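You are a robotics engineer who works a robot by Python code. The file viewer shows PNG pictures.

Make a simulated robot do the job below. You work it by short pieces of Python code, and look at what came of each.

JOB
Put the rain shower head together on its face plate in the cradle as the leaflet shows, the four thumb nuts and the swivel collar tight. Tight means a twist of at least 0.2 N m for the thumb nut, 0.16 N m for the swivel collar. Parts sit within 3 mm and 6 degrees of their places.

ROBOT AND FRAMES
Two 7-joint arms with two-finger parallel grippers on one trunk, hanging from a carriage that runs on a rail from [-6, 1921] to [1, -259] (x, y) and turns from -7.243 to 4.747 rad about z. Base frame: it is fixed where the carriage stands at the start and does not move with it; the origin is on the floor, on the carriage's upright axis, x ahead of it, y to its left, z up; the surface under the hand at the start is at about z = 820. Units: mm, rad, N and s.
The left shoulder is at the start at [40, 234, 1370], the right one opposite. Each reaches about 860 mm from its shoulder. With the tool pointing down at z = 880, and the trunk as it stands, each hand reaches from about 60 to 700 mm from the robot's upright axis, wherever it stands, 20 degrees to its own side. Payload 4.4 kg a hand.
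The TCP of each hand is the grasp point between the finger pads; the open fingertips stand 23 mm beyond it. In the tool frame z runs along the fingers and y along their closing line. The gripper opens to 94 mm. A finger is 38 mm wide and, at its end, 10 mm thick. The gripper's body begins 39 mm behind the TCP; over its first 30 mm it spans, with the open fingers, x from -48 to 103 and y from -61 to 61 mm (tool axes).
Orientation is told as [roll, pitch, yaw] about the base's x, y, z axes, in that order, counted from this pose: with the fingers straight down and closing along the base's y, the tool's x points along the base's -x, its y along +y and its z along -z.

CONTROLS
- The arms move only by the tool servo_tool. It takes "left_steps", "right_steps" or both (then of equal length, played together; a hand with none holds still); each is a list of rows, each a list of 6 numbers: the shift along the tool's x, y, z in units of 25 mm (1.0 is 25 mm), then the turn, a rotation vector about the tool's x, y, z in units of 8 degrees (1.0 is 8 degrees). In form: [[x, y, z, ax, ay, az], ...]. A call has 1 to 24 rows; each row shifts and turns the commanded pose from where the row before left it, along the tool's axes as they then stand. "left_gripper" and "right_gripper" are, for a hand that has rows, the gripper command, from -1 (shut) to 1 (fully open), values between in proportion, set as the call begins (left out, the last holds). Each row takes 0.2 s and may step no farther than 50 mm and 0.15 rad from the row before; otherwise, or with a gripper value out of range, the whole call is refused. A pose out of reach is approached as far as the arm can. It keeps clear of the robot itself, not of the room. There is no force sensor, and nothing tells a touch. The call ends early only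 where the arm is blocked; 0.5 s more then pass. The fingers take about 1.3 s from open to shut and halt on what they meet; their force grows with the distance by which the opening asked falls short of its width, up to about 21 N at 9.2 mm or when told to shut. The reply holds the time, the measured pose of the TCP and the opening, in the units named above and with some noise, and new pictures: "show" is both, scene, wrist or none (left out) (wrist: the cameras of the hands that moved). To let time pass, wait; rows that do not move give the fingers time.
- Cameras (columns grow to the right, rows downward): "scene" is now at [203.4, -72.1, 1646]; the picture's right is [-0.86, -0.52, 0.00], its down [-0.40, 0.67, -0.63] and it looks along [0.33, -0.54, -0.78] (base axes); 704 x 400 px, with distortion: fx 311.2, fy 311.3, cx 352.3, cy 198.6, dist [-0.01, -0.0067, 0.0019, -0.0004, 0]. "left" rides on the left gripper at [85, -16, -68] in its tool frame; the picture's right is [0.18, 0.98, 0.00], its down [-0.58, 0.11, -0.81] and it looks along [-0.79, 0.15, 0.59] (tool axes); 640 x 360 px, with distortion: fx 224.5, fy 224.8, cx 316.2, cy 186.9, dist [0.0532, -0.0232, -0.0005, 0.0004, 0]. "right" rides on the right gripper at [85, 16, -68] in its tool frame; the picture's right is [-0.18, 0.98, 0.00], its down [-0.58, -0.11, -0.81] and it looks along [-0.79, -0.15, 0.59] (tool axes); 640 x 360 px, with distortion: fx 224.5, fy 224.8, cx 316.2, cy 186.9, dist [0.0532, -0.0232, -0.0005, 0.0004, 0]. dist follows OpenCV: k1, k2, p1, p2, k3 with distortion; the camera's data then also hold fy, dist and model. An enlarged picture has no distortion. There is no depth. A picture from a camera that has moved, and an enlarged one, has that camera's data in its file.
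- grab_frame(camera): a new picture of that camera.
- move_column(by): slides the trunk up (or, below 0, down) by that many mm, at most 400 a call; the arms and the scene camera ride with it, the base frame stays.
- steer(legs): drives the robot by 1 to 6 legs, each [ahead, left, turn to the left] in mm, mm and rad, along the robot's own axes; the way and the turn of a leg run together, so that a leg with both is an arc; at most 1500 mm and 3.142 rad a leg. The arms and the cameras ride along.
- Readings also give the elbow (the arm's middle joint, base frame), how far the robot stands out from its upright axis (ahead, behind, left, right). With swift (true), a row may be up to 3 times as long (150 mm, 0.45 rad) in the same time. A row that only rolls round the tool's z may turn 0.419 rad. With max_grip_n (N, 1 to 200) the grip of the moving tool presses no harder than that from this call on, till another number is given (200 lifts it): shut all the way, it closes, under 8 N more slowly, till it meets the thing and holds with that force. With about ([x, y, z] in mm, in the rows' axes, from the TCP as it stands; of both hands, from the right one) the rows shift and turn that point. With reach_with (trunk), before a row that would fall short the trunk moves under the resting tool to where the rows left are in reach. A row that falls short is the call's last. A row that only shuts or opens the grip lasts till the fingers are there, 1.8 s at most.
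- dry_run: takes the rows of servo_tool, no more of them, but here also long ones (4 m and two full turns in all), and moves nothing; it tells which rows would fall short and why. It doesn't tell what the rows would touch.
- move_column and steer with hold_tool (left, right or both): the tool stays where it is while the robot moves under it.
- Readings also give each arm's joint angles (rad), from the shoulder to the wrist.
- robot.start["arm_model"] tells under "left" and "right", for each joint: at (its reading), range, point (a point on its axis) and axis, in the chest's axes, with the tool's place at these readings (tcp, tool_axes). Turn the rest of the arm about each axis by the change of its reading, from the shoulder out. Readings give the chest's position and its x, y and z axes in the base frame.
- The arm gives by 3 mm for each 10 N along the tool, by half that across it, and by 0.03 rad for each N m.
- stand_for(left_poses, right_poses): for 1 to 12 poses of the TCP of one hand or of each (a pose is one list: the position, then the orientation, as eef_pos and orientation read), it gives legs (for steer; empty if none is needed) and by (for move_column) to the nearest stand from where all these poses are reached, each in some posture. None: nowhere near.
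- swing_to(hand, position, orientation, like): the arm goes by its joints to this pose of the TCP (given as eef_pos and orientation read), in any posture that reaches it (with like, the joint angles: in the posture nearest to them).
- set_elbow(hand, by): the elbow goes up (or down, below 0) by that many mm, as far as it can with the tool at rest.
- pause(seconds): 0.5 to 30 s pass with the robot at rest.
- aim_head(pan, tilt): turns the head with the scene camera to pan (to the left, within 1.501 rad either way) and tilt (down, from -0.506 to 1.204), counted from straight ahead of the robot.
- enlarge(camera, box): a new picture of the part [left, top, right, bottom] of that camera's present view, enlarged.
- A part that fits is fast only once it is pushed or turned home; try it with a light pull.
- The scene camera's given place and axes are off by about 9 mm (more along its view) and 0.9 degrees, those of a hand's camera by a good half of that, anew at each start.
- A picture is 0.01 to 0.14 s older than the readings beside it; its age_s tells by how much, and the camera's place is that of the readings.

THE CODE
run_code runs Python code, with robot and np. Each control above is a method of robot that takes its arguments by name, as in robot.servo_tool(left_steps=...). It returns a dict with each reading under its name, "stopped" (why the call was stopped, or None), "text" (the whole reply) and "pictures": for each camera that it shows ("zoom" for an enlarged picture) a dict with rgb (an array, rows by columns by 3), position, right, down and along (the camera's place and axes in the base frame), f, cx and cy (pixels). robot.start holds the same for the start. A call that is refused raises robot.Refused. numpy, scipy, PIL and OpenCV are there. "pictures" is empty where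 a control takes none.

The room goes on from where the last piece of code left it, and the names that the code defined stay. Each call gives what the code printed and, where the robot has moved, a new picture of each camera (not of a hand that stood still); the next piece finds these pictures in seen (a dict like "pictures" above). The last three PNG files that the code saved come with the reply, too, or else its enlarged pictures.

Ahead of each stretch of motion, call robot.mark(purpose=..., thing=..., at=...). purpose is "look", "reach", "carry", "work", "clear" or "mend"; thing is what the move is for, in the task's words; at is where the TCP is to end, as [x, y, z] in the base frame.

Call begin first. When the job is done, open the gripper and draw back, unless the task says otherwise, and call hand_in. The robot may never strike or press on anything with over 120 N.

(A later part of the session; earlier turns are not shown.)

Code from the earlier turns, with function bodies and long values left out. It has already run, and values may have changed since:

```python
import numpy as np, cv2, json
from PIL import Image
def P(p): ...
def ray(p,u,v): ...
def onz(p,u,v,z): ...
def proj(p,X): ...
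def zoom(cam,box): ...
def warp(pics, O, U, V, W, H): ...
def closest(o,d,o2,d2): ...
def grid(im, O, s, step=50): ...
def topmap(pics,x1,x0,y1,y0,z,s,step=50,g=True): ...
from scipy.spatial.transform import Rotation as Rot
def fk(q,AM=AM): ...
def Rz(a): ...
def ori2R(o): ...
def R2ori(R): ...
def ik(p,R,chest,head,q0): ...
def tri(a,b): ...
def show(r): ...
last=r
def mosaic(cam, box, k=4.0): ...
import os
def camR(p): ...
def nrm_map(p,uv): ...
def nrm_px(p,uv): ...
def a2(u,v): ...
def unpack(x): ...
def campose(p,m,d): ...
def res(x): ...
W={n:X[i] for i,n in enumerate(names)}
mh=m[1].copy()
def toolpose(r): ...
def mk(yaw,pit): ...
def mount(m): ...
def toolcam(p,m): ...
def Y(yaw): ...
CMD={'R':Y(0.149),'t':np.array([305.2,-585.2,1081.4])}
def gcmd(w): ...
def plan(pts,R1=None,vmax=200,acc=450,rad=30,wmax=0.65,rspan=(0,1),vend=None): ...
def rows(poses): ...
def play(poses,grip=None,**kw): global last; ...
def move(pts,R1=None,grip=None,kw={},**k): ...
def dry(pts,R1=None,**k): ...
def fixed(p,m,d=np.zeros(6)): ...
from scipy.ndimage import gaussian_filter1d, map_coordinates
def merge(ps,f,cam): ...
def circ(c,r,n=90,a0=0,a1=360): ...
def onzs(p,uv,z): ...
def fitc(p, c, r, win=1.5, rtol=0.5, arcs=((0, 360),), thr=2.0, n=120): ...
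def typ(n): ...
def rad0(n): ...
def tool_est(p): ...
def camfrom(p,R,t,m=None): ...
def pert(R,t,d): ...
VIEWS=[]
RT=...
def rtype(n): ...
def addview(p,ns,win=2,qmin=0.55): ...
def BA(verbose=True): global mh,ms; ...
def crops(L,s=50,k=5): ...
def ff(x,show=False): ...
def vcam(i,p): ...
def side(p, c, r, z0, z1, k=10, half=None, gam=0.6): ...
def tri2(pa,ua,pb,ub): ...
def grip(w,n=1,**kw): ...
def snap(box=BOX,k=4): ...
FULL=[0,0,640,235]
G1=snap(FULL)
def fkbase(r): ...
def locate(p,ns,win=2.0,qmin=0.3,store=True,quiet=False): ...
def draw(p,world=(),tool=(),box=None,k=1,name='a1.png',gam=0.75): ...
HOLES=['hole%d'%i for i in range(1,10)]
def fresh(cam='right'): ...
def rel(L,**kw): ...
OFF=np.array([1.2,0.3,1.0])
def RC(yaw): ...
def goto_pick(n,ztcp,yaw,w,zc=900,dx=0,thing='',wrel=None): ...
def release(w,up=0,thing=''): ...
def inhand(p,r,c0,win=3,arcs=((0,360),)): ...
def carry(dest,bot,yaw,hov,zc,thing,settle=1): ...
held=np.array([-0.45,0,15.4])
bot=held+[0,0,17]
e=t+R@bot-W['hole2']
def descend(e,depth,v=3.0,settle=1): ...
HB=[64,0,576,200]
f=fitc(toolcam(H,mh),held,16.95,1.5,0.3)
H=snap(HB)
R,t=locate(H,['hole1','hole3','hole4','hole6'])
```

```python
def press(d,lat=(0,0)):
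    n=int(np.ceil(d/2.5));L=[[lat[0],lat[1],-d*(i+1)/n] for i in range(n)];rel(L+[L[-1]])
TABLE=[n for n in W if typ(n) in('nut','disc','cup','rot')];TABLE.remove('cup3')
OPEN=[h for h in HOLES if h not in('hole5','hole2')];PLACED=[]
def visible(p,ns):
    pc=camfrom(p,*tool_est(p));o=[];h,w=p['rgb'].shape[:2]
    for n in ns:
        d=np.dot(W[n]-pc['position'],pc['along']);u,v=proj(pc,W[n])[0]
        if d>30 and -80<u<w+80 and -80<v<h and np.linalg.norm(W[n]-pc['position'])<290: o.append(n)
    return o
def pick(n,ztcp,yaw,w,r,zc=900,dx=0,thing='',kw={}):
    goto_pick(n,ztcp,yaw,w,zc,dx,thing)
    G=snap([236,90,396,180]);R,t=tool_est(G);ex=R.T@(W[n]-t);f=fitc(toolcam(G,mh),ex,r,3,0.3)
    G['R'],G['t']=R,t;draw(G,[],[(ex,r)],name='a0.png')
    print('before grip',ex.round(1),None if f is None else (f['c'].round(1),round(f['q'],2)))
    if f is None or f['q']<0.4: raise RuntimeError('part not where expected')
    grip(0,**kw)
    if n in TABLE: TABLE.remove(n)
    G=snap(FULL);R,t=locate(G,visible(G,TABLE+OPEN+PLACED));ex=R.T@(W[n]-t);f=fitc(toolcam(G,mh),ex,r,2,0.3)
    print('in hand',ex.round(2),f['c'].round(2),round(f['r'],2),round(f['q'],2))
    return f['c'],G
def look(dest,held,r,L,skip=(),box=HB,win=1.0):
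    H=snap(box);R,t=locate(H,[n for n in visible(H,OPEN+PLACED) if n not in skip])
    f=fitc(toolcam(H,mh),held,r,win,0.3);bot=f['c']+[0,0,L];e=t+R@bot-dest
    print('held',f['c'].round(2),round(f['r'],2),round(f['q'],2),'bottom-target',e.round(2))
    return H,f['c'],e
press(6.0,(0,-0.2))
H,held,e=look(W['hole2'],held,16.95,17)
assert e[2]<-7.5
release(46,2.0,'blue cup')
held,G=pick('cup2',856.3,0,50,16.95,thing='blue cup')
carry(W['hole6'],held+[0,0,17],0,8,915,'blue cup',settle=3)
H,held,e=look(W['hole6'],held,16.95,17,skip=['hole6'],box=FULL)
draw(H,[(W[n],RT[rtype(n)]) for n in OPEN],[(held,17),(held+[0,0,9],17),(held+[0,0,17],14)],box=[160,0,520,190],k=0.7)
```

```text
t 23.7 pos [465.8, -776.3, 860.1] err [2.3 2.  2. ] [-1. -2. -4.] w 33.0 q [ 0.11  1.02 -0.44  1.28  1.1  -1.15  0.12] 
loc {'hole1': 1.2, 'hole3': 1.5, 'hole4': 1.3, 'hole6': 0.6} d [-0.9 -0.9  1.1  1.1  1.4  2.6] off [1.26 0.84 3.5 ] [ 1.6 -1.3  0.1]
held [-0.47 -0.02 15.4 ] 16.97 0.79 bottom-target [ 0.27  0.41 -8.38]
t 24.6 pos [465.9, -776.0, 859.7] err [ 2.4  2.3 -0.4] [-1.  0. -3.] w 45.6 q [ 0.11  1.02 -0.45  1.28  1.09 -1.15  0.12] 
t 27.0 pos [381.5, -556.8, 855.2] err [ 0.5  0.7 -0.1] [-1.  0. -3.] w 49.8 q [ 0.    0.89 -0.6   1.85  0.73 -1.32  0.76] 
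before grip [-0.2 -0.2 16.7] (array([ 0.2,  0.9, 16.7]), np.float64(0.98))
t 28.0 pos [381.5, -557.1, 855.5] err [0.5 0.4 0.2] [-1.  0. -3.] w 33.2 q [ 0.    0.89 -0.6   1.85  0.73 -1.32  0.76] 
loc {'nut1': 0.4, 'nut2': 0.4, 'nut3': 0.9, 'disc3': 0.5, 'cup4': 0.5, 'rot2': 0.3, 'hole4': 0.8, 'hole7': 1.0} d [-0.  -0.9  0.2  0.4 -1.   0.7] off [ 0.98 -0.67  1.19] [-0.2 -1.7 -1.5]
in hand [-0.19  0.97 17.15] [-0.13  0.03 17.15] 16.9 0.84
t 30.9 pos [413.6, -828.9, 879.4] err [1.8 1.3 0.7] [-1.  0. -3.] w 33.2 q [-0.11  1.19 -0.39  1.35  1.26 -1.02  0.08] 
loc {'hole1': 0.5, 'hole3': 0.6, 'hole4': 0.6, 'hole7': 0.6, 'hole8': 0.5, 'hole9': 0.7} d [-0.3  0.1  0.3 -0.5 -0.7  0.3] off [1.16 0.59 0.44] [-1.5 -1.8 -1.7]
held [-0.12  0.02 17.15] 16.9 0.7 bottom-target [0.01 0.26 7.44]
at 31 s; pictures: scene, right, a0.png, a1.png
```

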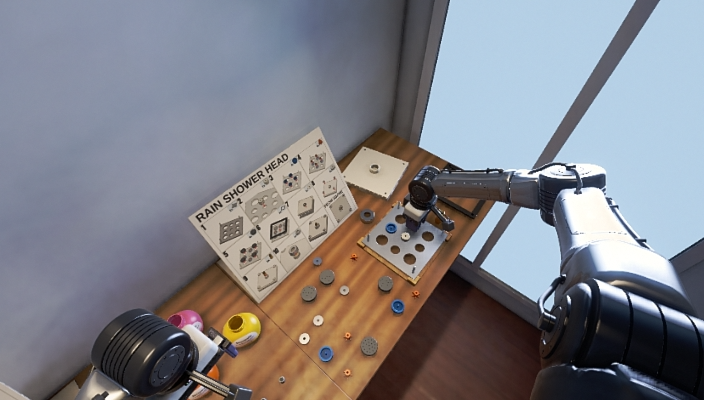

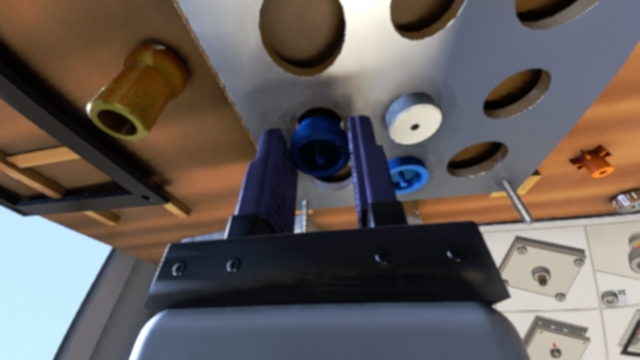

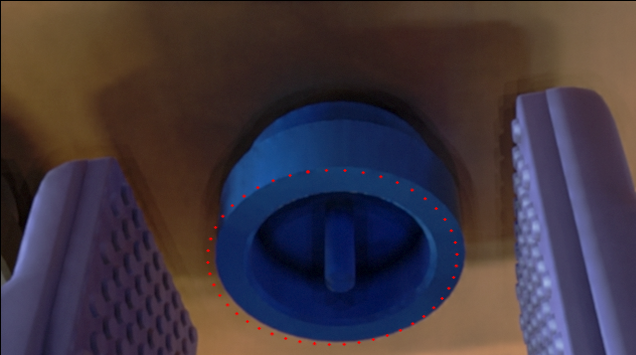

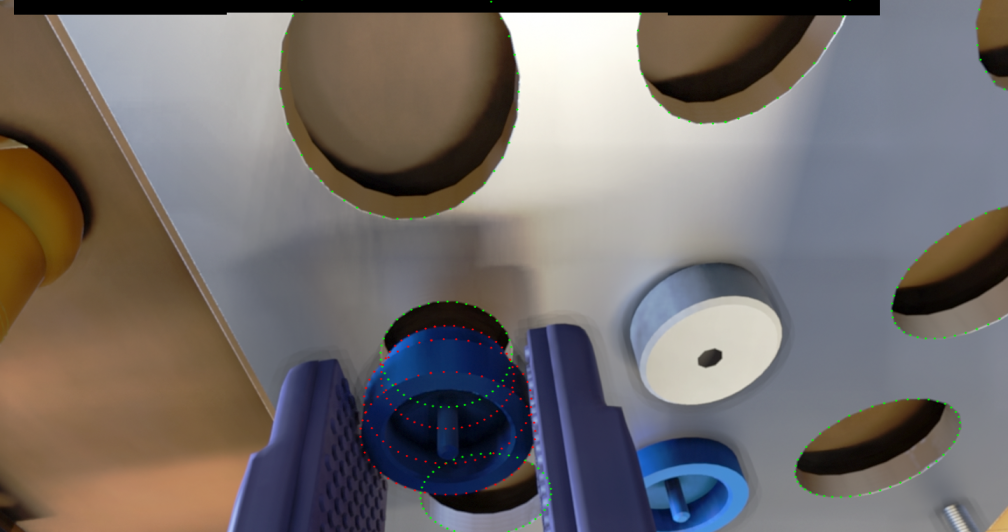

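```python
def insert(dest,held,e,r,L,depth,skip=(),over=3.0,first=3.5):
    descend(e,first)
    for k in range(3):
        H,held,e=look(dest,held,r,L,skip)
        if e[2]<-1.5: break
        draw(H,[(dest,r)],[(held,r)],box=[250,70,390,190],k=1.3,name='a2.png')
        if k==2 or np.hypot(*e[:2])<0.25: raise RuntimeError('does not enter')
        c=-e[:2]*(1+0.3/np.hypot(*e[:2]))
        rel([[*c*0.5,2.0],[*c,2.2],[*c,1.0],[*c*0.9,-0.3],[*c*0.9,-0.3]])
    press(depth+e[2]+over)
    H,held,e=look(dest,held,r,L,skip)
    draw(H,[(dest,r)],[(held,r)],box=[250,70,390,190],k=1,name='a2.png')
    if e[2]>-depth+0.6: raise RuntimeError('not home')
    return H,held,e
H,held,e=insert(W['hole6'],held,e,16.95,17,8,skip=['hole6']);OPEN.remove('hole6')
release(44,2.0,'blue cup')
held,G=pick('cup4',856.0,0,50,16.95,thing='blue cup')
carry(W['hole8'],held+[0,0,17],0,8,915,'blue cup',settle=3)
H,held,e=look(W['hole8'],held,16.95,17,skip=['hole8'],box=FULL)
draw(H,[(W[n],RT[rtype(n)]) for n in OPEN],[(held,17),(held+[0,0,9],17),(held+[0,0,17],14)],box=[160,0,520,190],k=0.7)
```

```text
t 32.1 pos [413.1, -829.2, 869.2] err [1.3 1.2 1.4] [-1.  0. -3.] w 33.2 q [-0.09  1.17 -0.4   1.32  1.25 -1.02  0.06] 
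loc {'hole1': 0.5, 'hole3': 0.5, 'hole4': 0.6, 'hole8': 0.6, 'hole9': 0.8} d [ 0.4 -0.1  0.5 -1.4 -0.8  0.3] off [1.27 1.23 1.41] [-1.6 -1.7 -2.6]
held [-1.000e-01  1.000e-02  1.715e+01] 16.89 0.85 bottom-target [ 0.09  0.62 -2.53]
t 33.2 pos [412.5, -830.1, 863.9] err [0.7 0.3 4.6] [ 5. -3. -3.] w 33.2 q [-0.08  1.15 -0.41  1.3   1.25 -1.02  0.04] 
loc {'hole1': 0.5, 'hole3': 0.7, 'hole4': 0.6, 'hole8': 0.7, 'hole9': 0.9} d [ 0.3  0.7 -0.3 -2.6 -0.6 -0.2] off [1.31 1.05 4.42] [ 2.1 -2.3 -1.9]
held [-0.12  0.04 17.15] 16.91 0.82 bottom-target [ 0.17  0.6  -8.  ]
t 34.0 pos [412.7, -830.1, 863.3] err [0.9 0.3 2. ] [-1.  5. -0.] w 44.1 q [-0.08  1.15 -0.41  1.3   1.24 -1.02  0.05] 
t 36.6 pos [309.3, -592.7, 854.7] err [ 0.4  1.3 -0.3] [-1.  5. -0.] w 49.9 q [-0.24  1.03 -0.54  1.98  0.7  -1.18  0.83] 
before grip [ 0.1 -1.2 15.6] (array([ 1.5,  0.8, 15.6]), np.float64(0.91))
t 37.8 pos [308.9, -593.0, 854.7] err [ 0.   1.  -0.3] [-1.  6. -0.] w 32.7 q [-0.24  1.03 -0.54  1.98  0.7  -1.18  0.83] 
loc {'nut2': 0.3, 'disc3': 1.8, 'disc4': 1.6, 'rot2': 0.5, 'rot4': 0.8, 'hole7': 1.4, 'hole8': 0.9} d [ 0.3 -1.4  0.3 -0.8 -1.4  0.1] off [ 1.2  -0.21  0.25] [-1.3  3.7  0. ]
in hand [-0.05  0.51 15.9 ] [-2.00e-02 -1.00e-02  1.59e+01] 16.89 0.66
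t 40.3 pos [361.8, -777.4, 879.3] err [2.  1.  1.8] [-4.  1. -0.] w 32.7 q [-0.32  1.3  -0.4   1.63  1.18 -0.89  0.36] 
loc {'hole1': 1.0, 'hole3': 0.6, 'hole4': 0.5, 'hole7': 0.4, 'hole9': 0.5} d [ 0.1  0.3  0.2 -0.7 -0.3  1.3] off [1.47 0.21 1.72] [-4.4  0.3  0.7]
held [ 0.04  0.03 15.9 ] 16.91 0.68 bottom-target [ 0.2  -0.16  8.72]
at 40 s; pictures: scene, right, a2.png, a0.png, a1.png
```

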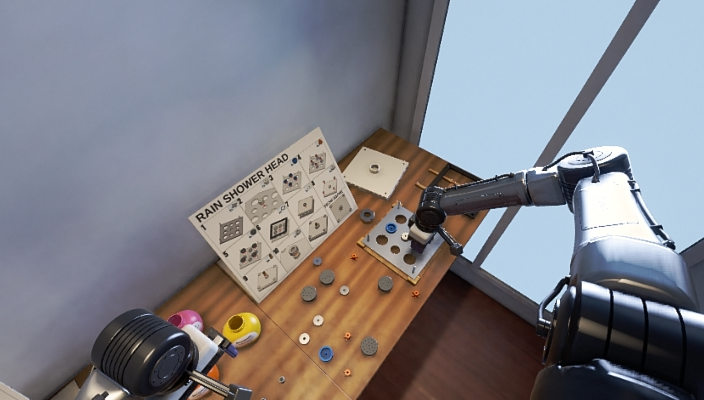

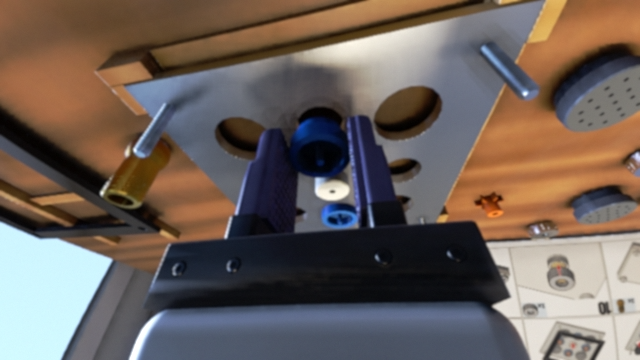

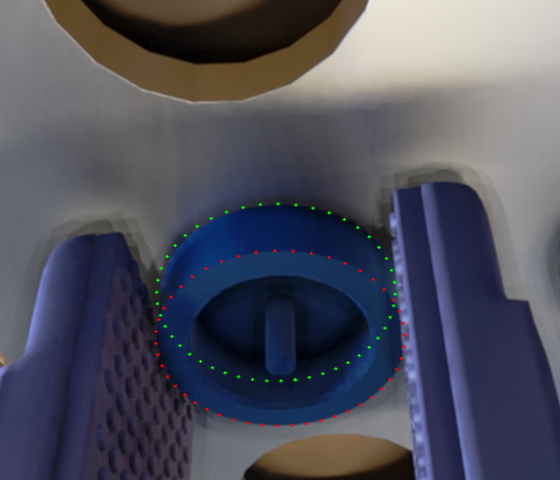

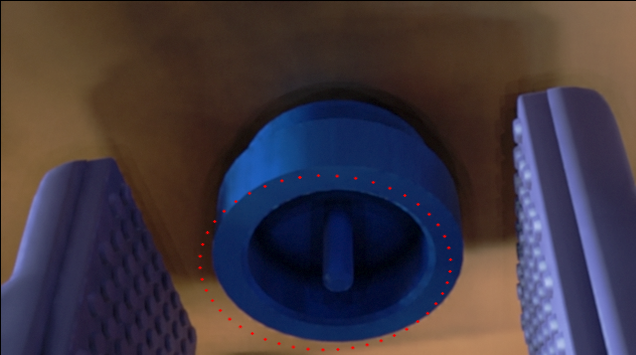

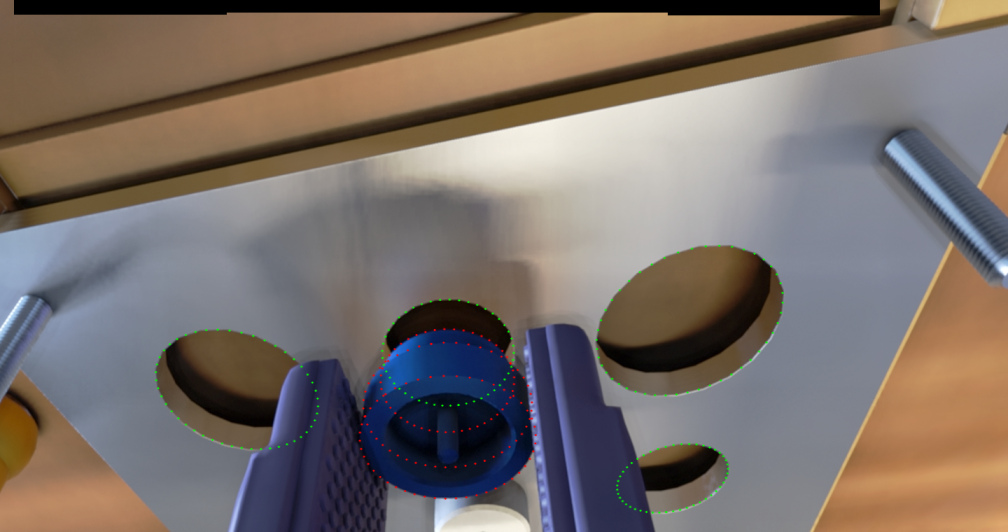

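```python
H,held,e=insert(W['hole8'],held,e,16.95,17,8,skip=['hole8']);OPEN.remove('hole8')
release(44,2.0,'blue cup')
held,G=pick('cup1',856.0,0,50,16.95,thing='blue cup')
carry(W['hole4'],held+[0,0,17],0,8,915,'blue cup',settle=3)
H,held,e=look(W['hole4'],held,16.95,17,skip=['hole4'],box=FULL)
os.remove('a0.png')
draw(H,[(W[n],RT[rtype(n)]) for n in OPEN],[(held,17),(held+[0,0,9],17),(held+[0,0,17],14)],box=[100,0,520,190],k=0.7)
```

```text
t 41.6 pos [360.7, -777.4, 866.7] err [1.1 0.8 1.5] [-4.  1. -0.] w 32.7 q [-0.29  1.26 -0.41  1.6   1.16 -0.9   0.34] 
loc {'hole4': 0.6, 'hole7': 0.4, 'hole9': 0.5} d [ 0.3  0.2  0.6 -0.4 -0.1  0.6] off [1.04 0.72 1.98] [-4.4  0.9  0.3]
held [ 0.1   0.05 15.9 ] 16.94 0.81 bottom-target [-0.5   0.52 -3.24]
t 42.7 pos [360.5, -777.6, 862.5] err [0.9 0.6 5. ] [ 1.  2. -1.] w 32.7 q [-0.28  1.25 -0.42  1.58  1.16 -0.9   0.33] 
loc {'hole4': 0.6, 'hole7': 0.5, 'hole9': 0.5} d [ 0.3 -0.   0.2 -2.3  0.8  0.3] off [1.29 0.73 5.14] [-0.4  2.9  0.4]
held [ 0.09  0.08 15.9 ] 16.95 0.82 bottom-target [-0.32  0.69 -7.84]
t 43.4 pos [360.6, -775.5, 861.3] err [1.  2.7 1.8] [ 1.  2. -1.] w 43.0 q [-0.28  1.24 -0.42  1.58  1.16 -0.9   0.33] 
t 46.7 pos [375.3, -387.9, 854.9] err [ 0.4  0.6 -0.1] [1. 2. 1.] w 50.2 q [ 0.16  0.55 -0.78  1.85  0.5  -1.56  0.96] 
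before grip [-0.5 -0.6 16.3] (array([ 0.7, -0.5, 16.3]), np.float64(0.96))
t 47.6 pos [375.3, -388.4, 854.8] err [ 0.4  0.1 -0.2] [ 1. -0.  1.] w 32.7 q [ 0.16  0.55 -0.78  1.85  0.5  -1.56  0.96] 
loc {'nut1': 0.5, 'nut2': 2.1, 'nut3': 0.5, 'disc4': 0.8, 'rot1': 0.3, 'rot2': 0.4} d [ 0.2 -0.2  0.3 -0.8  1.6 -0.4] off [0.95 0.26 0.86] [0.7 1.6 1.3]
in hand [-0.28  0.02 16.52] [-0.18  0.08 16.52] 16.94 0.82
t 50.9 pos [411.9, -725.8, 880.0] err [0.5 0.5 1.9] [ 1.  2. -1.] w 32.7 q [-0.1   1.12 -0.39  1.61  1.05 -1.14  0.38] 
loc {'hole1': 0.7, 'hole3': 0.5, 'hole7': 0.6, 'hole9': 0.6} d [-0.2  0.3  0.1 -0.8  0.1  0.8] off [0.91 1.26 2.07] [0.5 1.3 1.4]
held [-0.29  0.1  16.52] 17.01 0.59 bottom-target [-0.22  1.01  9.07]
at 51 s; pictures: scene, right, a2.png, a1.png
```

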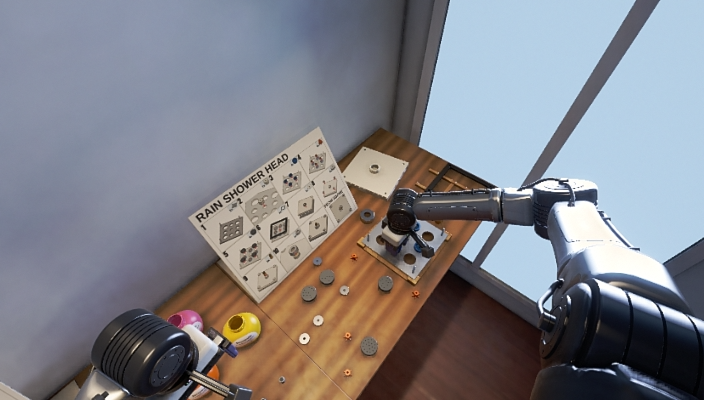

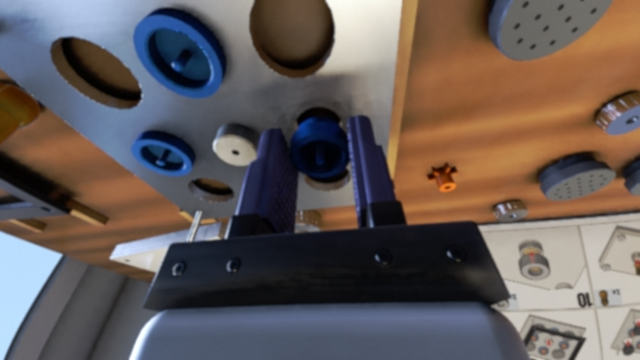

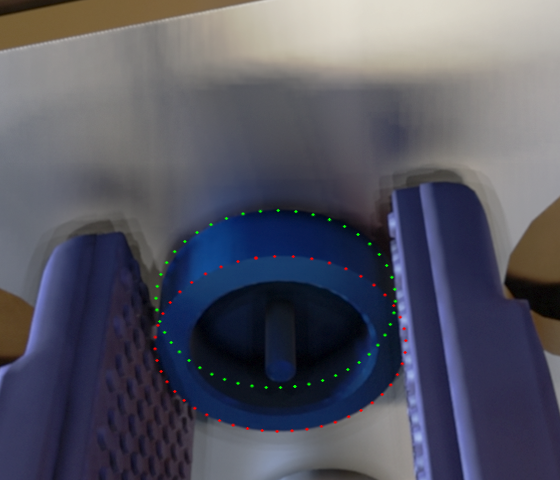

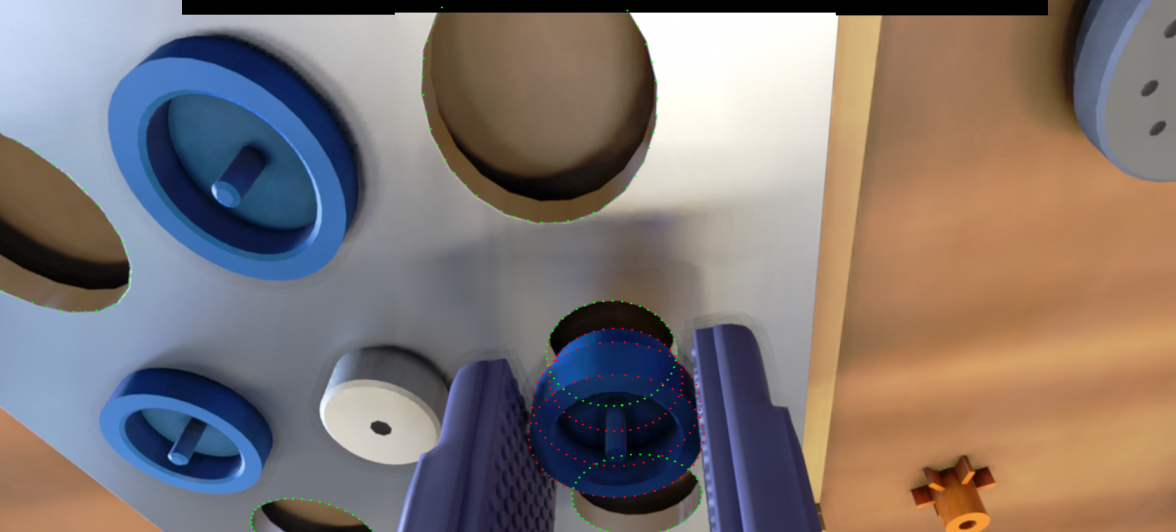

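```python
OFF=np.array([1.1,0.6,1.0])
def pred(H,e):
    e=e.copy();e[:2]-=0.55*((H['t']-H['cmd']['t'])-OFF)[:2];return e
Hh=H
H,held,e=insert(W['hole4'],held,pred(H,e),16.95,17,8,skip=['hole4']);OPEN.remove('hole4')
pc=camfrom(Hh,Hh['R'],Hh['t'])
for h in ('hole8','hole6'):
    f=fitc(pc,W[h]+[0,0,9],17.05,1.5,0.3);print(h,(f['c']-W[h]).round(2),f['r'],f['q'])
    f2=fitc(pc,f['c'],12.8,1,1.2);print(' inner',(f2['c']-W[h]).round(2),f2['r'],f2['q'])
    if h=='hole8': im1=side(pc,f['c'],0,830,856,k=20,half=14)
    else: im2=side(pc,f['c'],0,830,856,k=20,half=14)
cg=vcam(6,G1);im3=side(cg,W['rot2'],0,815,841,k=20,half=14)
Image.fromarray(np.hstack([im1,im2,im3])).save('a1.png')
f=fitc(cg,W['rot2'],2.3,0.5,0.5);print(f['r'],f['c']-W['rot2'])
```

```text
t 52.2 pos [412.3, -726.3, 865.9] err [0.8 0.6 0.4] [ 3. -0. -1.] w 32.7 q [-0.09  1.09 -0.41  1.58  1.03 -1.13  0.36] 
loc {'hole1': 0.5, 'hole7': 0.7, 'hole9': 0.6} d [-0.4 -0.5  1.5 -1.8  0.5  0.4] off [0.7  0.9  1.78] [1.1 1.1 0.7]
held [-0.14  0.08 16.52] 16.93 0.74 bottom-target [-0.45  0.01 -3.79]
t 53.1 pos [412.5, -725.1, 862.9] err [1.  1.8 4.6] [ 1.  2. -1.] w 32.7 q [-0.09  1.08 -0.41  1.57  1.03 -1.12  0.36] 
loc {'hole1': 0.5, 'hole7': 0.8, 'hole9': 0.6} d [-0.5 -0.2  0.1 -0.7 -0.5  0.2] off [1.01 1.01 4.7 ] [-0.1  1.  -0.2]
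held [-0.16  0.02 16.52] 16.95 0.76 bottom-target [-0.13  0.02 -8.08]
hole8 [-0.17  0.59  9.  ] 16.95982987339623 0.9916666666666667
 inner [-0.45  1.07  9.  ] 12.225397365295 1.0
hole6 [0.31 0.41 9.  ] 17.036092691755055 0.975
 inner [-0.41  1.28  9.  ] 12.190387324871846 0.925
2.451818591116418 [0.0055952  0.00906427 0.        ]
at 53 s; pictures: scene, right, a2.png, a1.png
```

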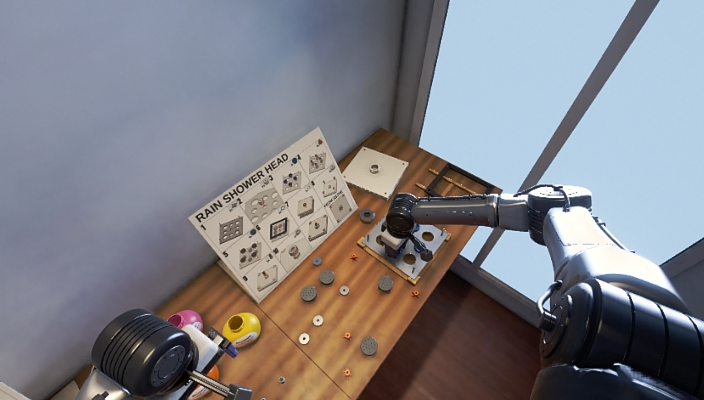

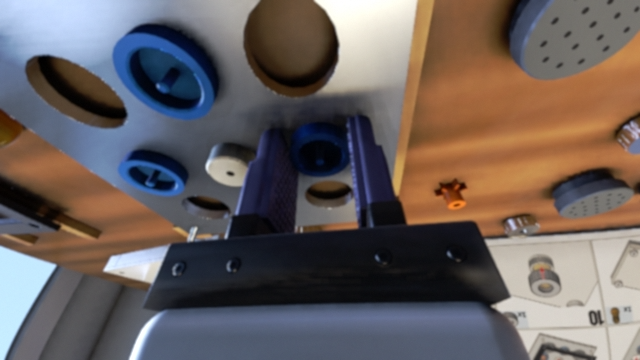

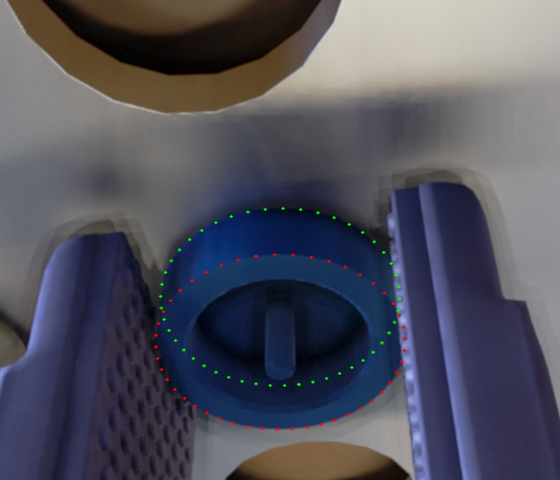

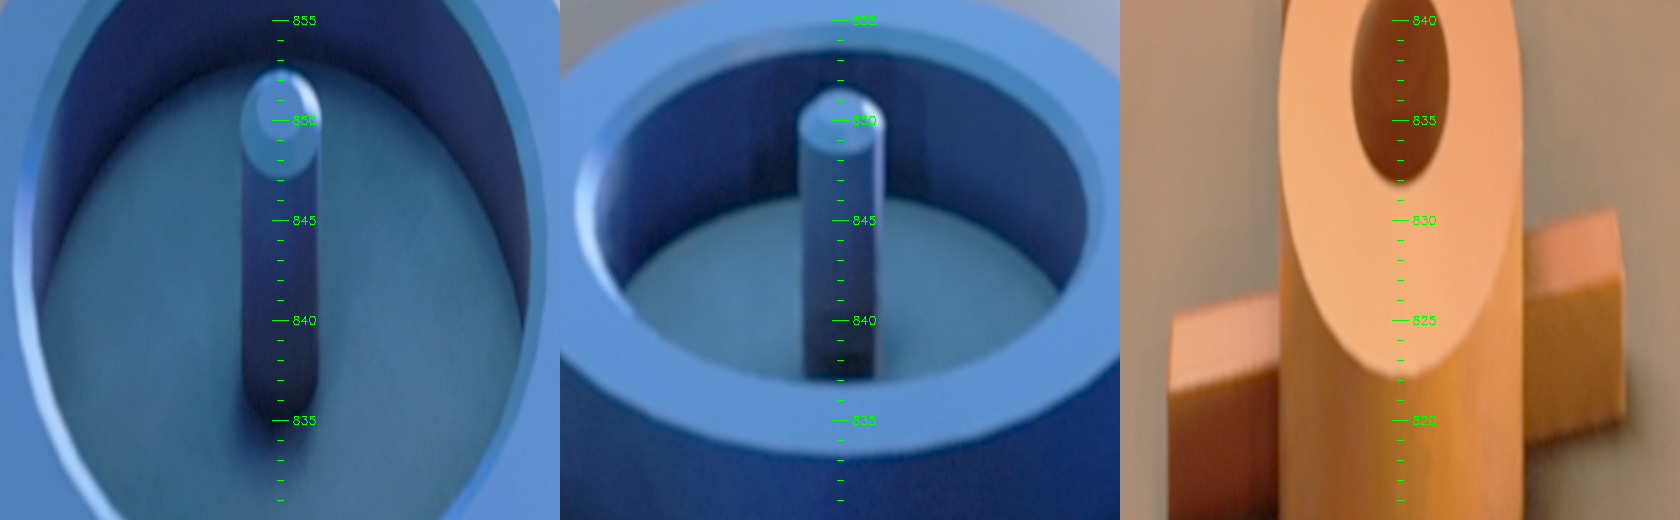

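```python
RT['pc']=17.0
for i,d in ((2,(0.27,0.41)),(4,(-0.13,0.02)),(6,(0.25,0.5)),(8,(-0.2,0.6))): W['pc%d'%i]=W['hole%d'%i]+[d[0],d[1],9.0]
release(42,2.0,'blue cup')
def rotor_to(n,i,yaw=0,dx=0):
    held,G=pick(n,854.9,yaw,28,6.0,zc=903,dx=dx,thing='orange rotor')
    pin=W['pc%d'%i]+[0,0,4]
    carry(pin,held+[0,0,15],yaw,6,915,'orange rotor',settle=3)
    H,held,e=look(pin,held,6.0,15,box=FULL)
    pc=camfrom(H,H['R'],H['t'])
    for j in (2,4,6,8):
        f=fitc(pc,W['pc%d'%j],17,1,0.2)
        if f: print(j,(f['c']-W['pc%d'%j]).round(2),round(f['r'],2),round(f['q'],2),end='; ')
    draw(H,[(W['pc%d'%i],17),(pin,1.2)],[(held,6),(held+[0,0,15],6)],box=[250,70,390,190],k=1.3)
    return H,held,e,pin
H,held,e,pin=rotor_to('rot3',2)
```

```text
t 53.9 pos [413.0, -725.3, 861.8] err [1.5 1.6 1.5] [ 1.  2. -1.] w 42.3 q [-0.09  1.08 -0.41  1.56  1.02 -1.12  0.35] 
t 55.6 pos [497.6, -633.5, 862.4] err [4.9 0.4 8.5] [ 0. -3. -3.] w 32.5 q [ 0.23  0.84 -0.53  1.46  0.87 -1.32  0.41] 
before grip [ 3.5  0.7 25.5] (array([ 5.9, -2.1, 25.5]), np.float64(0.17))
Traceback (most recent call last):
  File "code32", line 15, in <module>
    H,held,e,pin=rotor_to('rot3',2)
                 ~~~~~~~~^^^^^^^^^^
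  File "code32", line 5, in rotor_to
    held,G=pick(n,854.9,yaw,28,6.0,zc=903,dx=dx,thing='orange rotor')
           ~~~~^^^^^^^^^^^^^^^^^^^^^^^^^^^^^^^^^^^^^^^^^^^^^^^^^^^^^^
  File "code28", line 16, in pick
    if f is None or f['q']<0.4: raise RuntimeError('part not where expected')
                                ^^^^^^^^^^^^^^^^^^^^^^^^^^^^^^^^^^^^^^^^^^^^^
RuntimeError: part not where expected
at 56 s; pictures: scene, right, a0.png
```

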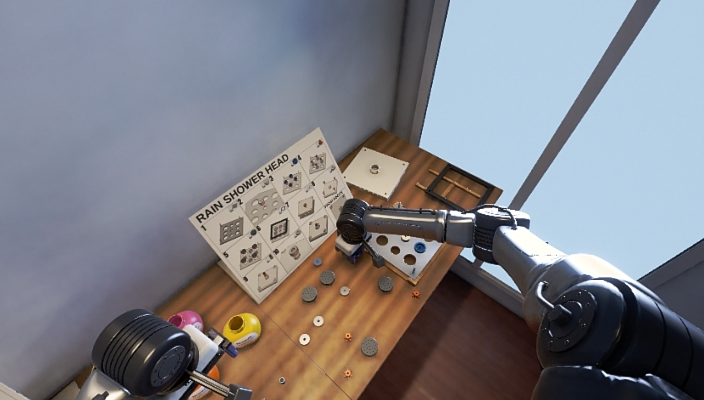

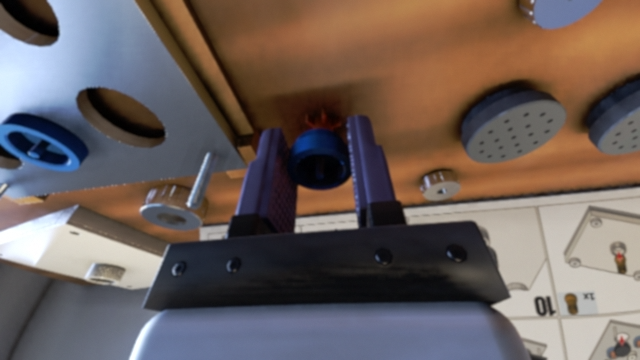

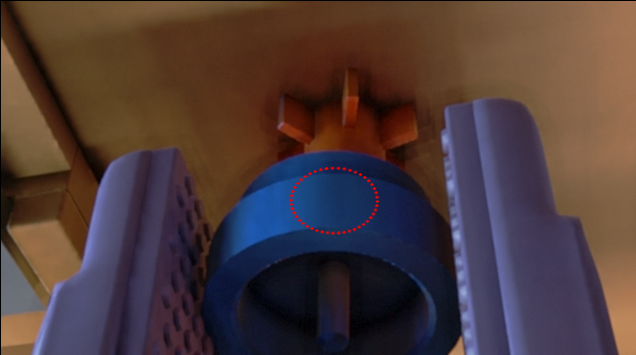

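```python
def fit3(p,pts_sets,c0,fixy=False):
    pass
A=snap([236,90,396,200]);pt=toolcam(A,mh)
for z in (6,8,10,12):
    f=fitc(pt,onz(pt,A['cx']+(321-316.2)*4,A['cy']+(168-186.9)*4,z),17,3,0.8);print(z,f['c'].round(2),round(f['r'],2),round(f['q'],2))
held=np.array([0,0,8.5])
tt=W['hole4']+[0,0,16]-Y(0)@(held+[0,0,17])-OFF
robot.mark(purpose='mend',thing='blue cup',at=[float(a) for a in tt])
ps=plan([np.r_[CMD['t'][:2]+[3,0],912],np.r_[tt[:2],912],tt],RC(0),rad=15);play(ps+[ps[-1]]*2)
OPEN=['hole1','hole3','hole4','hole7','hole9'];PLACED=['pc2','pc6','pc8']
H=snap(FULL);R,t=locate(H,visible(H,OPEN+PLACED))
draw(H,[(W[n],RT[rtype(n)]) for n in OPEN+PLACED+['rot3']],[],box=[100,0,520,200],k=0.9)
```

```text
6 [0.83 0.32 6.  ] 16.78 0.5
8 [-1.48 -0.1   8.  ] 17.25 0.49
10 [-3.83 -0.48 10.  ] 17.68 0.48
12 [-6.29 -0.85 12.  ] 18.02 0.49
t 57.5 pos [411.7, -727.0, 878.4] err [ 0.  -0.5  0.3] [-3.  2.  2.] w 32.5 q [-0.11  1.11 -0.38  1.61  1.04 -1.14  0.38] 
loc {'hole1': 0.9, 'hole3': 0.5, 'hole4': 0.6, 'hole7': 0.7, 'hole9': 0.8, 'pc6': 0.5, 'pc8': 0.7} d [ 0.3  0.7  0.7  0.4 -0.  -0.8] off [0.02 0.32 1.56] [-0.9  2.1 -0.7]
at 58 s; pictures: scene, right, a1.png
```

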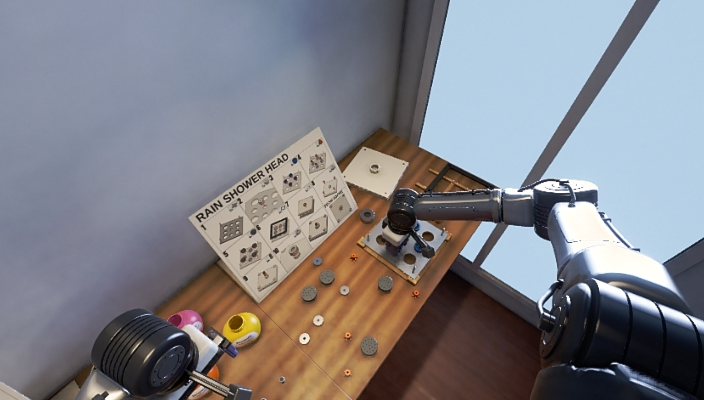

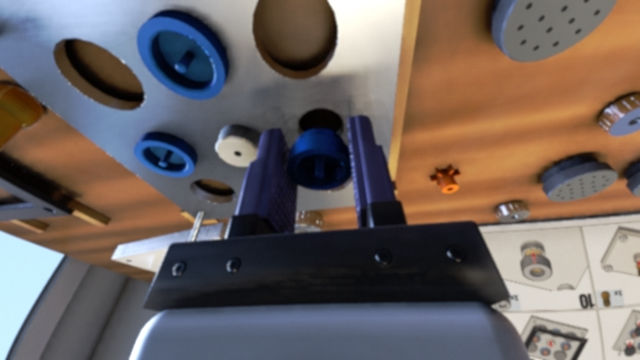

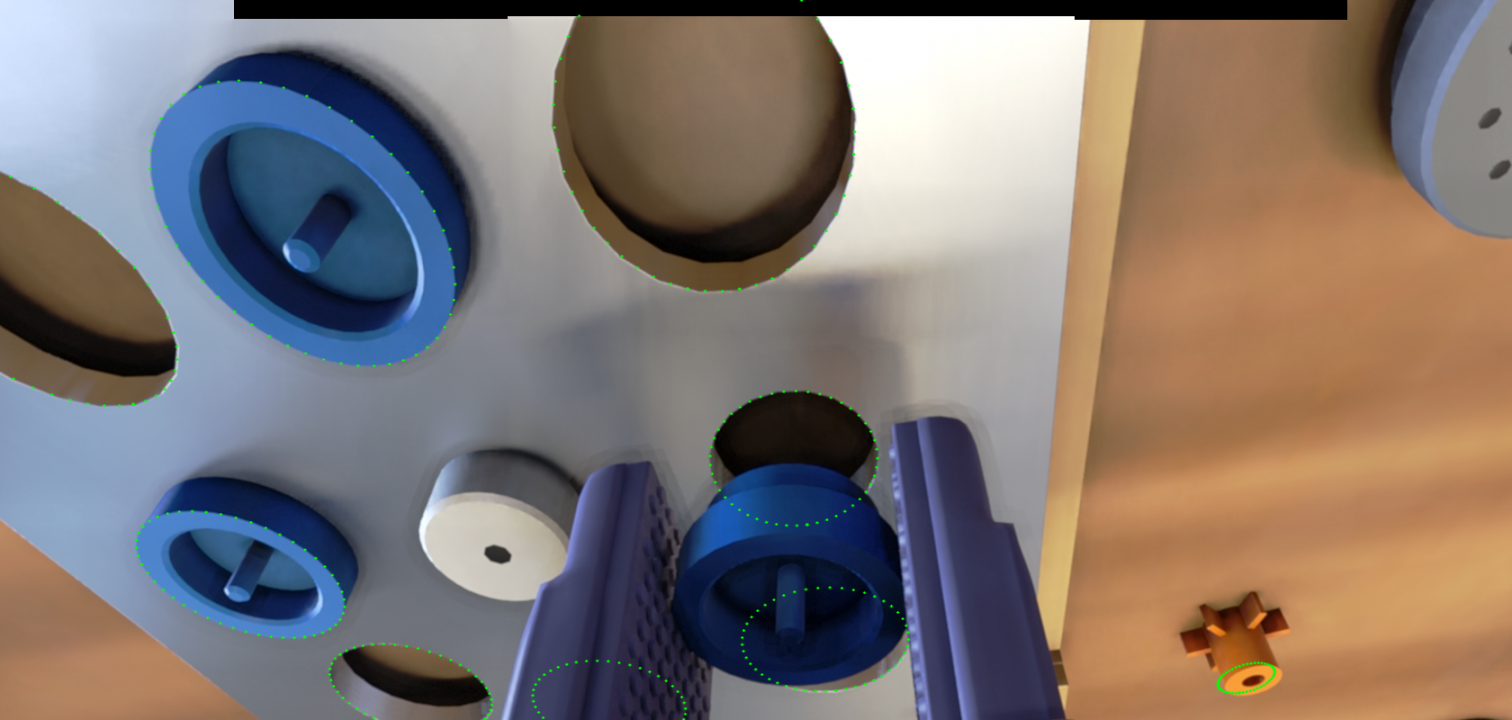

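```python
from scipy.optimize import minimize
def gradimg(p,s=1.2):
    im=(255*(p['rgb']/255.)**0.6).astype(np.float32);im=cv2.GaussianBlur(im,(0,0),s)
    return cv2.Sobel(im,cv2.CV_32F,1,0)/8,cv2.Sobel(im,cv2.CV_32F,0,1)/8
def modelpts(x,C):
    Rm=Rot.from_rotvec([x[3],x[4],0]).as_matrix();return [circ([0,0,z],r,int(abs(a1-a0)/4)+2,a0,a1)@Rm.T+x[:3] for z,r,a0,a1 in C]
def posefit(pc,x0,C,free=(0,1,2,3,4),sig=(4,2,1.2),step=(1,.5,1,.05,.02)):
    x=np.array(x0,float);free=list(free)
    for s in sig:
        gx,gy=gradimg(pc,s)
        def sc(y):
            z=x.copy();z[free]=y;tot=0
            for X in modelpts(z,C):
                uv=proj(pc,X);tg=np.gradient(uv,axis=0);tg/=np.linalg.norm(tg,axis=1)[:,None];m=uv.astype(np.float32)[None]
                g=np.array([[map_coordinates(G[...,k],uv[:,::-1].T,order=1) for k in range(3)] for G in(gx,gy)])
                tot+=np.sqrt(np.linalg.norm(g[0]*tg[:,1]-g[1]*tg[:,0],axis=0)+.05).sum()
            return -tot
        y0=x[free];sx=np.vstack([y0,y0+np.diag(np.array(step)[free]*s/4)])
        so=minimize(sc,y0,method='Nelder-Mead',options=dict(initial_simplex=sx,xatol=2e-3,fatol=1e-3,maxiter=900));x[free]=so.x
    return x,-so.fun
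def drawm(pc,x,C,box,k=1.5,name='a1.png'):
    im=(255*(pc['rgb']/255.)**0.55).astype(np.uint8)
    for X in modelpts(x,C):
        for u,v in proj(pc,X)[::2]: cv2.circle(im,(int(u*16),int(v*16)),10,(255,60,0),-1,cv2.LINE_AA,4)
    return draw(dict(pc,rgb=im),box=box,k=k,name=name,gam=1) if 'R' not in pc else draw(dict(pc,rgb=im),box=box,k=k,name=name,gam=1)
CUP=[(0,17,-75,75),(0,17,120,240),(9,17,-40,40),(17,13.8,-40,40),(0,13.2,0,360)]
x1,s1=posefit(toolcam(Hh,mh),[-0.2,0,16.5,0,0],CUP,sig=(2,1.2));print(x1.round(3),s1)
best=max((posefit(toolcam(H,mh),[x,0,z,0,a],CUP) for x,z in((0,7),(-1,8)) for a in(-0.15,-0.07,0,0.07)),key=lambda o:o[1]);print(best)
Image.fromarray(np.hstack([drawm(toolcam(Hh,mh),x1,CUP,[275,105,365,200],2,None),drawm(toolcam(H,mh),best[0],CUP,[275,105,365,200],2,None)])).save('a1.png')
```

```text
[6.5000e-02 1.6000e-01 1.6172e+01 3.0000e-03 1.2000e-02] 633.3579158622192
(array([ 8.29851536e-01,  3.80335776e-03,  5.84007362e+00, -1.79884012e-02,
        1.80521564e-02]), np.float64(715.8007389210125))
at 58 s; pictures: a1.png
```

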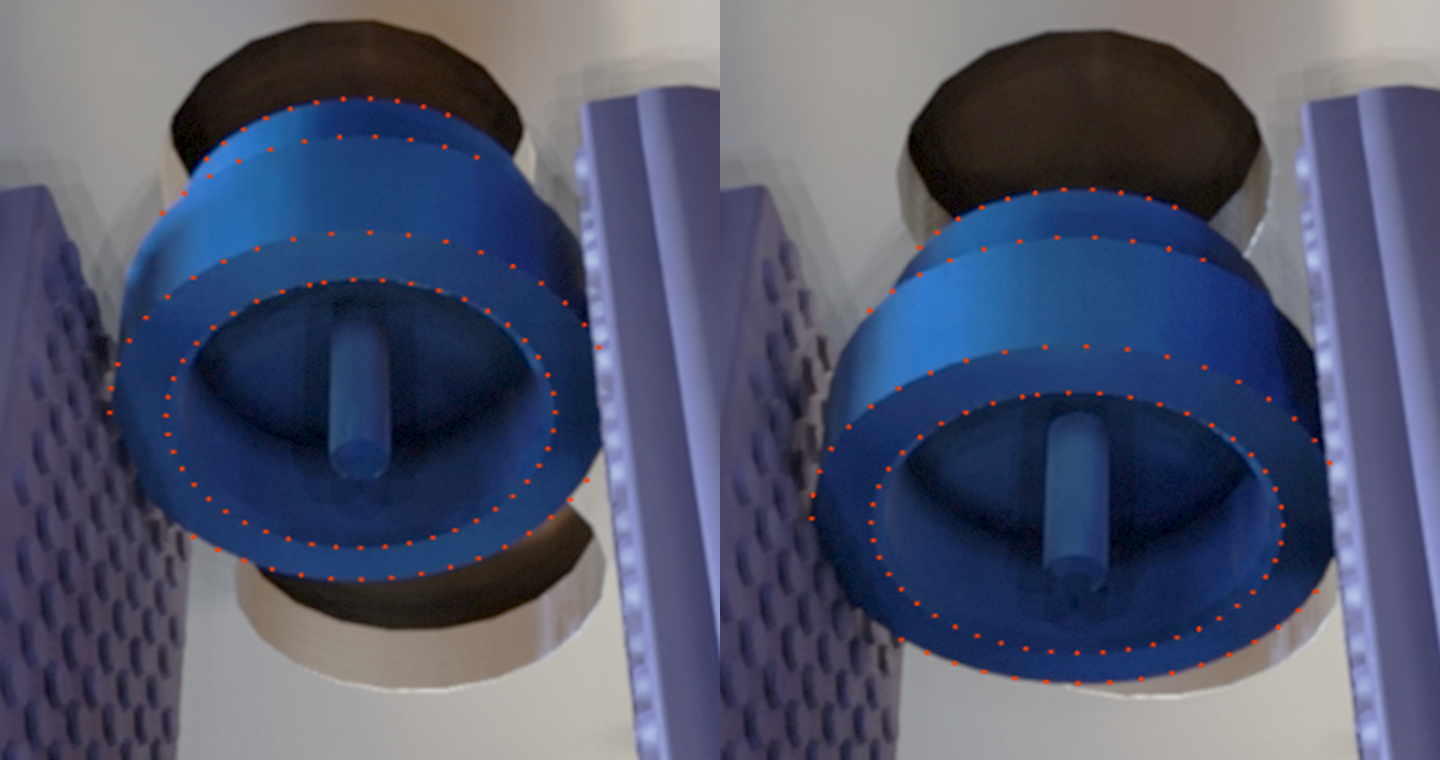

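```python
held=np.array([0.6,0.0,6.1]);bot=held+[0,0,17];e=H['t']+H['R']@(bot+[0.2,0,0])-W['hole4'];print(e)
bot=bot+[0.1,0.1,0]
robot.mark(purpose='mend',thing='blue cup',at=[float(a) for a in CMD['t']-e])
descend(pred(H,e),-0.8,v=5,settle=2)
H=snap(HB);R,t=locate(H,['hole1','hole7','hole9','pc6','pc8']);e=t+R@bot-W['hole4'];print(e.round(2))
draw(H,[(W['hole4'],14.3)],[(bot,13.8)],box=[275,105,365,200],k=2,gam=0.55)
```

```text
[-1.92533504 -0.28246832 18.95963964]
t 58.8 pos [413.0, -726.3, 861.5] err [-0.   0.1  1.6] [-3.  2.  2.] w 32.5 q [-0.09  1.07 -0.4   1.56  1.02 -1.13  0.35] 
loc {'hole1': 0.6, 'hole7': 1.0, 'hole9': 0.6, 'pc6': 0.5, 'pc8': 0.7} d [ 0.2  0.4  0.4  1.2  1.2 -1.4] off [0.35 0.36 1.62] [-1.   2.2 -0.5]
[-0.17 -0.02  0.87]
at 59 s; pictures: scene, right, a1.png
```

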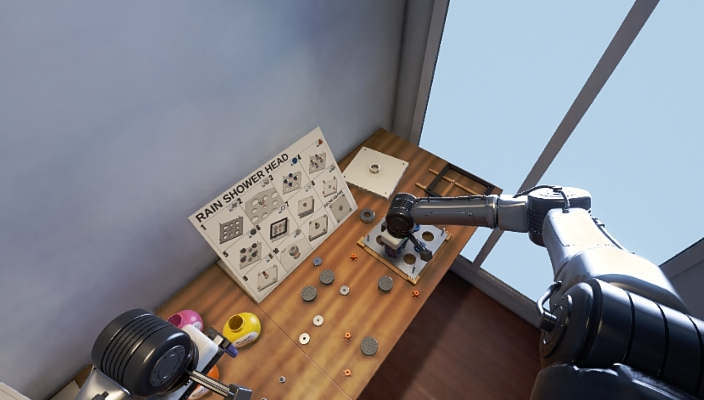

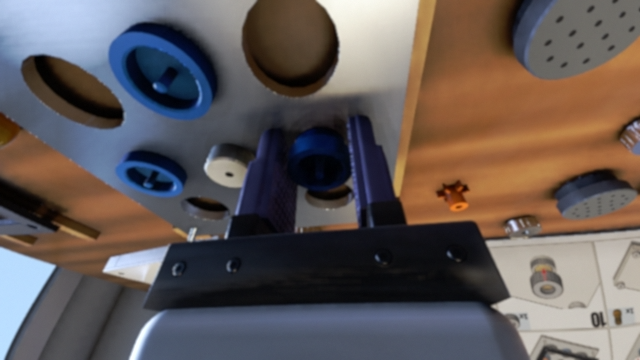

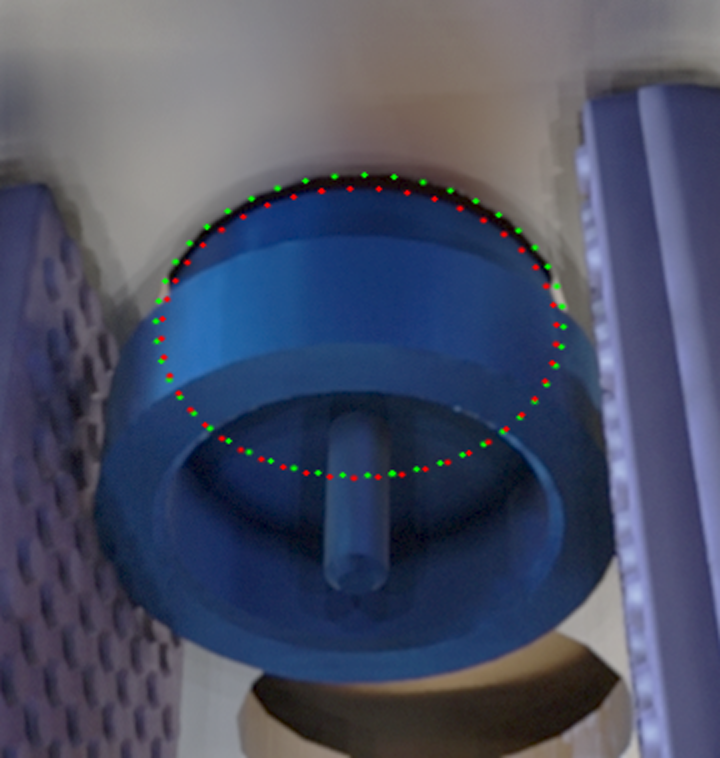

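```python
rel([[0,0,-1.1],[0,0,-1.1]])
grip(42,2)
H=snap(HB);R,t=locate(H,['hole1','hole7','hole9','pc6','pc8']);pc=camfrom(H,R,t)
f=fitc(pc,W['pc4'],17,1.5,0.3);print((f['c']-W['hole4']).round(2),f['r'],f['q'])
draw(H,[(W['pc4'],17),(W['hole4'],17)],[],box=[265,95,375,200],k=1.5,gam=0.55)
```

```text
t 59.3 pos [413.0, -726.3, 861.1] err [-0.   0.1  2.3] [-3.  2.  2.] w 32.5 q [-0.09  1.07 -0.4   1.56  1.02 -1.13  0.35] 
t 60.3 pos [413.0, -726.3, 861.2] err [-0.   0.1  2.4] [-3.  2.  2.] w 41.4 q [-0.09  1.07 -0.4   1.56  1.02 -1.13  0.35] 
loc {'hole1': 0.6, 'hole7': 0.8, 'hole9': 0.6, 'pc6': 0.5, 'pc8': 0.9} d [ 0.4  0.3  0.5  0.8  0.3 -1.7] off [0.49 0.27 2.52] [-1.7  1.2 -0.9]
[-0.2  -0.54  9.  ] 16.91874229579719 0.9666666666666667
at 60 s; pictures: scene, right, a1.png
```

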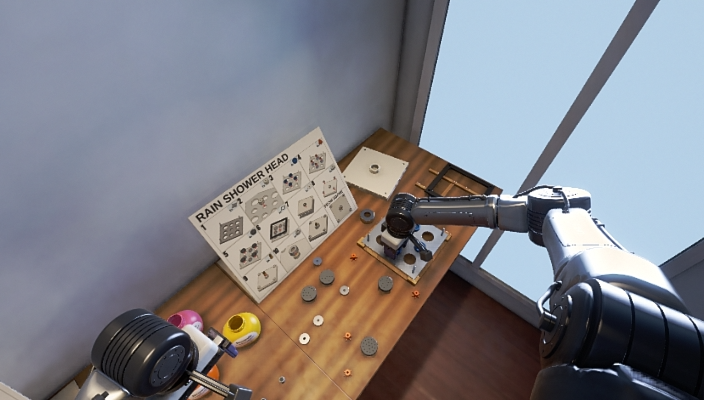

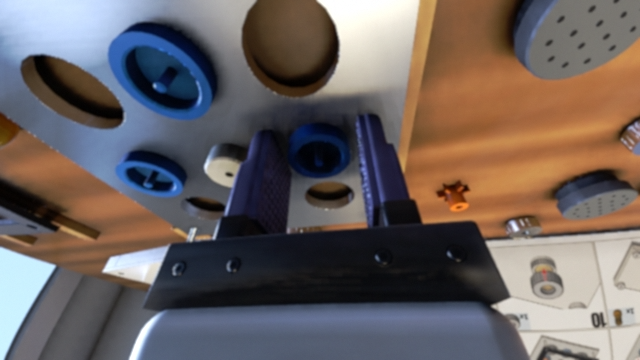

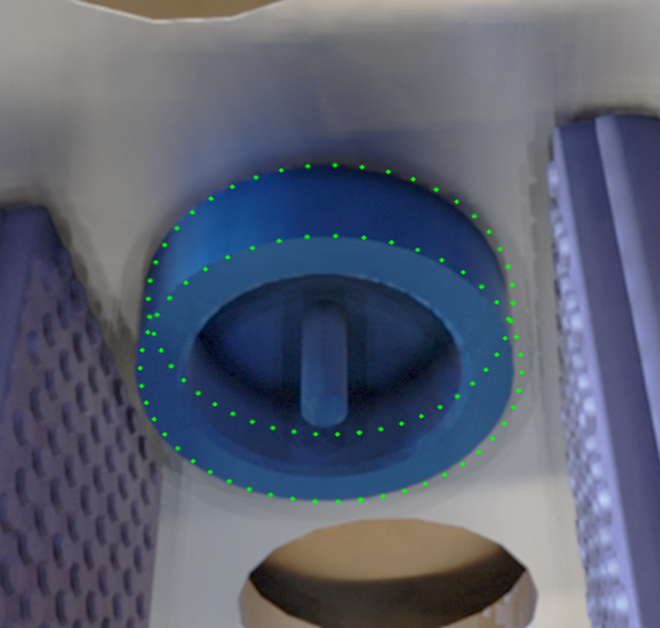

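```python
W['pc4']=f['c'].copy();OPEN=['hole1','hole3','hole7','hole9'];PLACED=['pc2','pc4','pc6','pc8']
f=fitc(pc,W['rot3'],6,3,0.3);print(f['c']-W['rot3'],f['q'],f['r']);W['rot3']=f['c']
for v in VIEWS: v['ob'].pop('rot3',None)
OFF=np.array([0.9,0.5,1.1])
def goto_pick(n,ztcp,yaw,w,zc=900,dx=0,thing=''):
    assert w is None or w>last['right_grip_width']-1.5,'would narrow on the part just set down'
    g=np.r_[W[n][:2],ztcp]-Y(yaw)@[dx,0,0]-OFF
    robot.mark(purpose='reach',thing=thing,at=[float(a) for a in g])
    ps=plan([np.r_[CMD['t'][:2],zc],np.r_[g[:2],zc],g],RC(yaw),rspan=(0.12,0.85),rad=22);play(ps,w)
def rotor_to(n,i,yaw=0,dx=0,yaw2=None):
    yaw2=yaw if yaw2 is None else yaw2
    held,G=pick(n,854.9,yaw,None,6.0,zc=912,dx=dx,thing='orange rotor');os.remove('a0.png')
    pin=W['pc%d'%i]+[0,0,4]
    carry(pin,held+[0,0,15],yaw2,6,915,'orange rotor',settle=3)
    H,held,e=look(pin,held,6.0,15,box=FULL,skip=['pc%d'%i])
    pc=camfrom(H,H['R'],H['t'])
    for j in (2,4,6,8):
        f=fitc(pc,W['pc%d'%j],17,1,0.2)
        if f: print(j,(f['c']-W['pc%d'%j]).round(2),round(f['r'],2),round(f['q'],2),end='; ')
    draw(H,[(W['pc%d'%i],17),(pin,1.2)],[(held,6),(held+[0,0,15],6)],box=[250,70,390,190],k=1.3)
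    return H,held,e,pin
H,held,e,pin=rotor_to('rot3',2)
```

```text
Traceback (most recent call last):
  File "code37", line 2, in <module>
    f=fitc(pc,W['rot3'],6,3,0.3);print(f['c']-W['rot3'],f['q'],f['r']);W['rot3']=f['c']
                                       ~^^^^^
TypeError: 'NoneType' object is not subscriptable
at 60 s; pictures: none, as the robot has not moved
```

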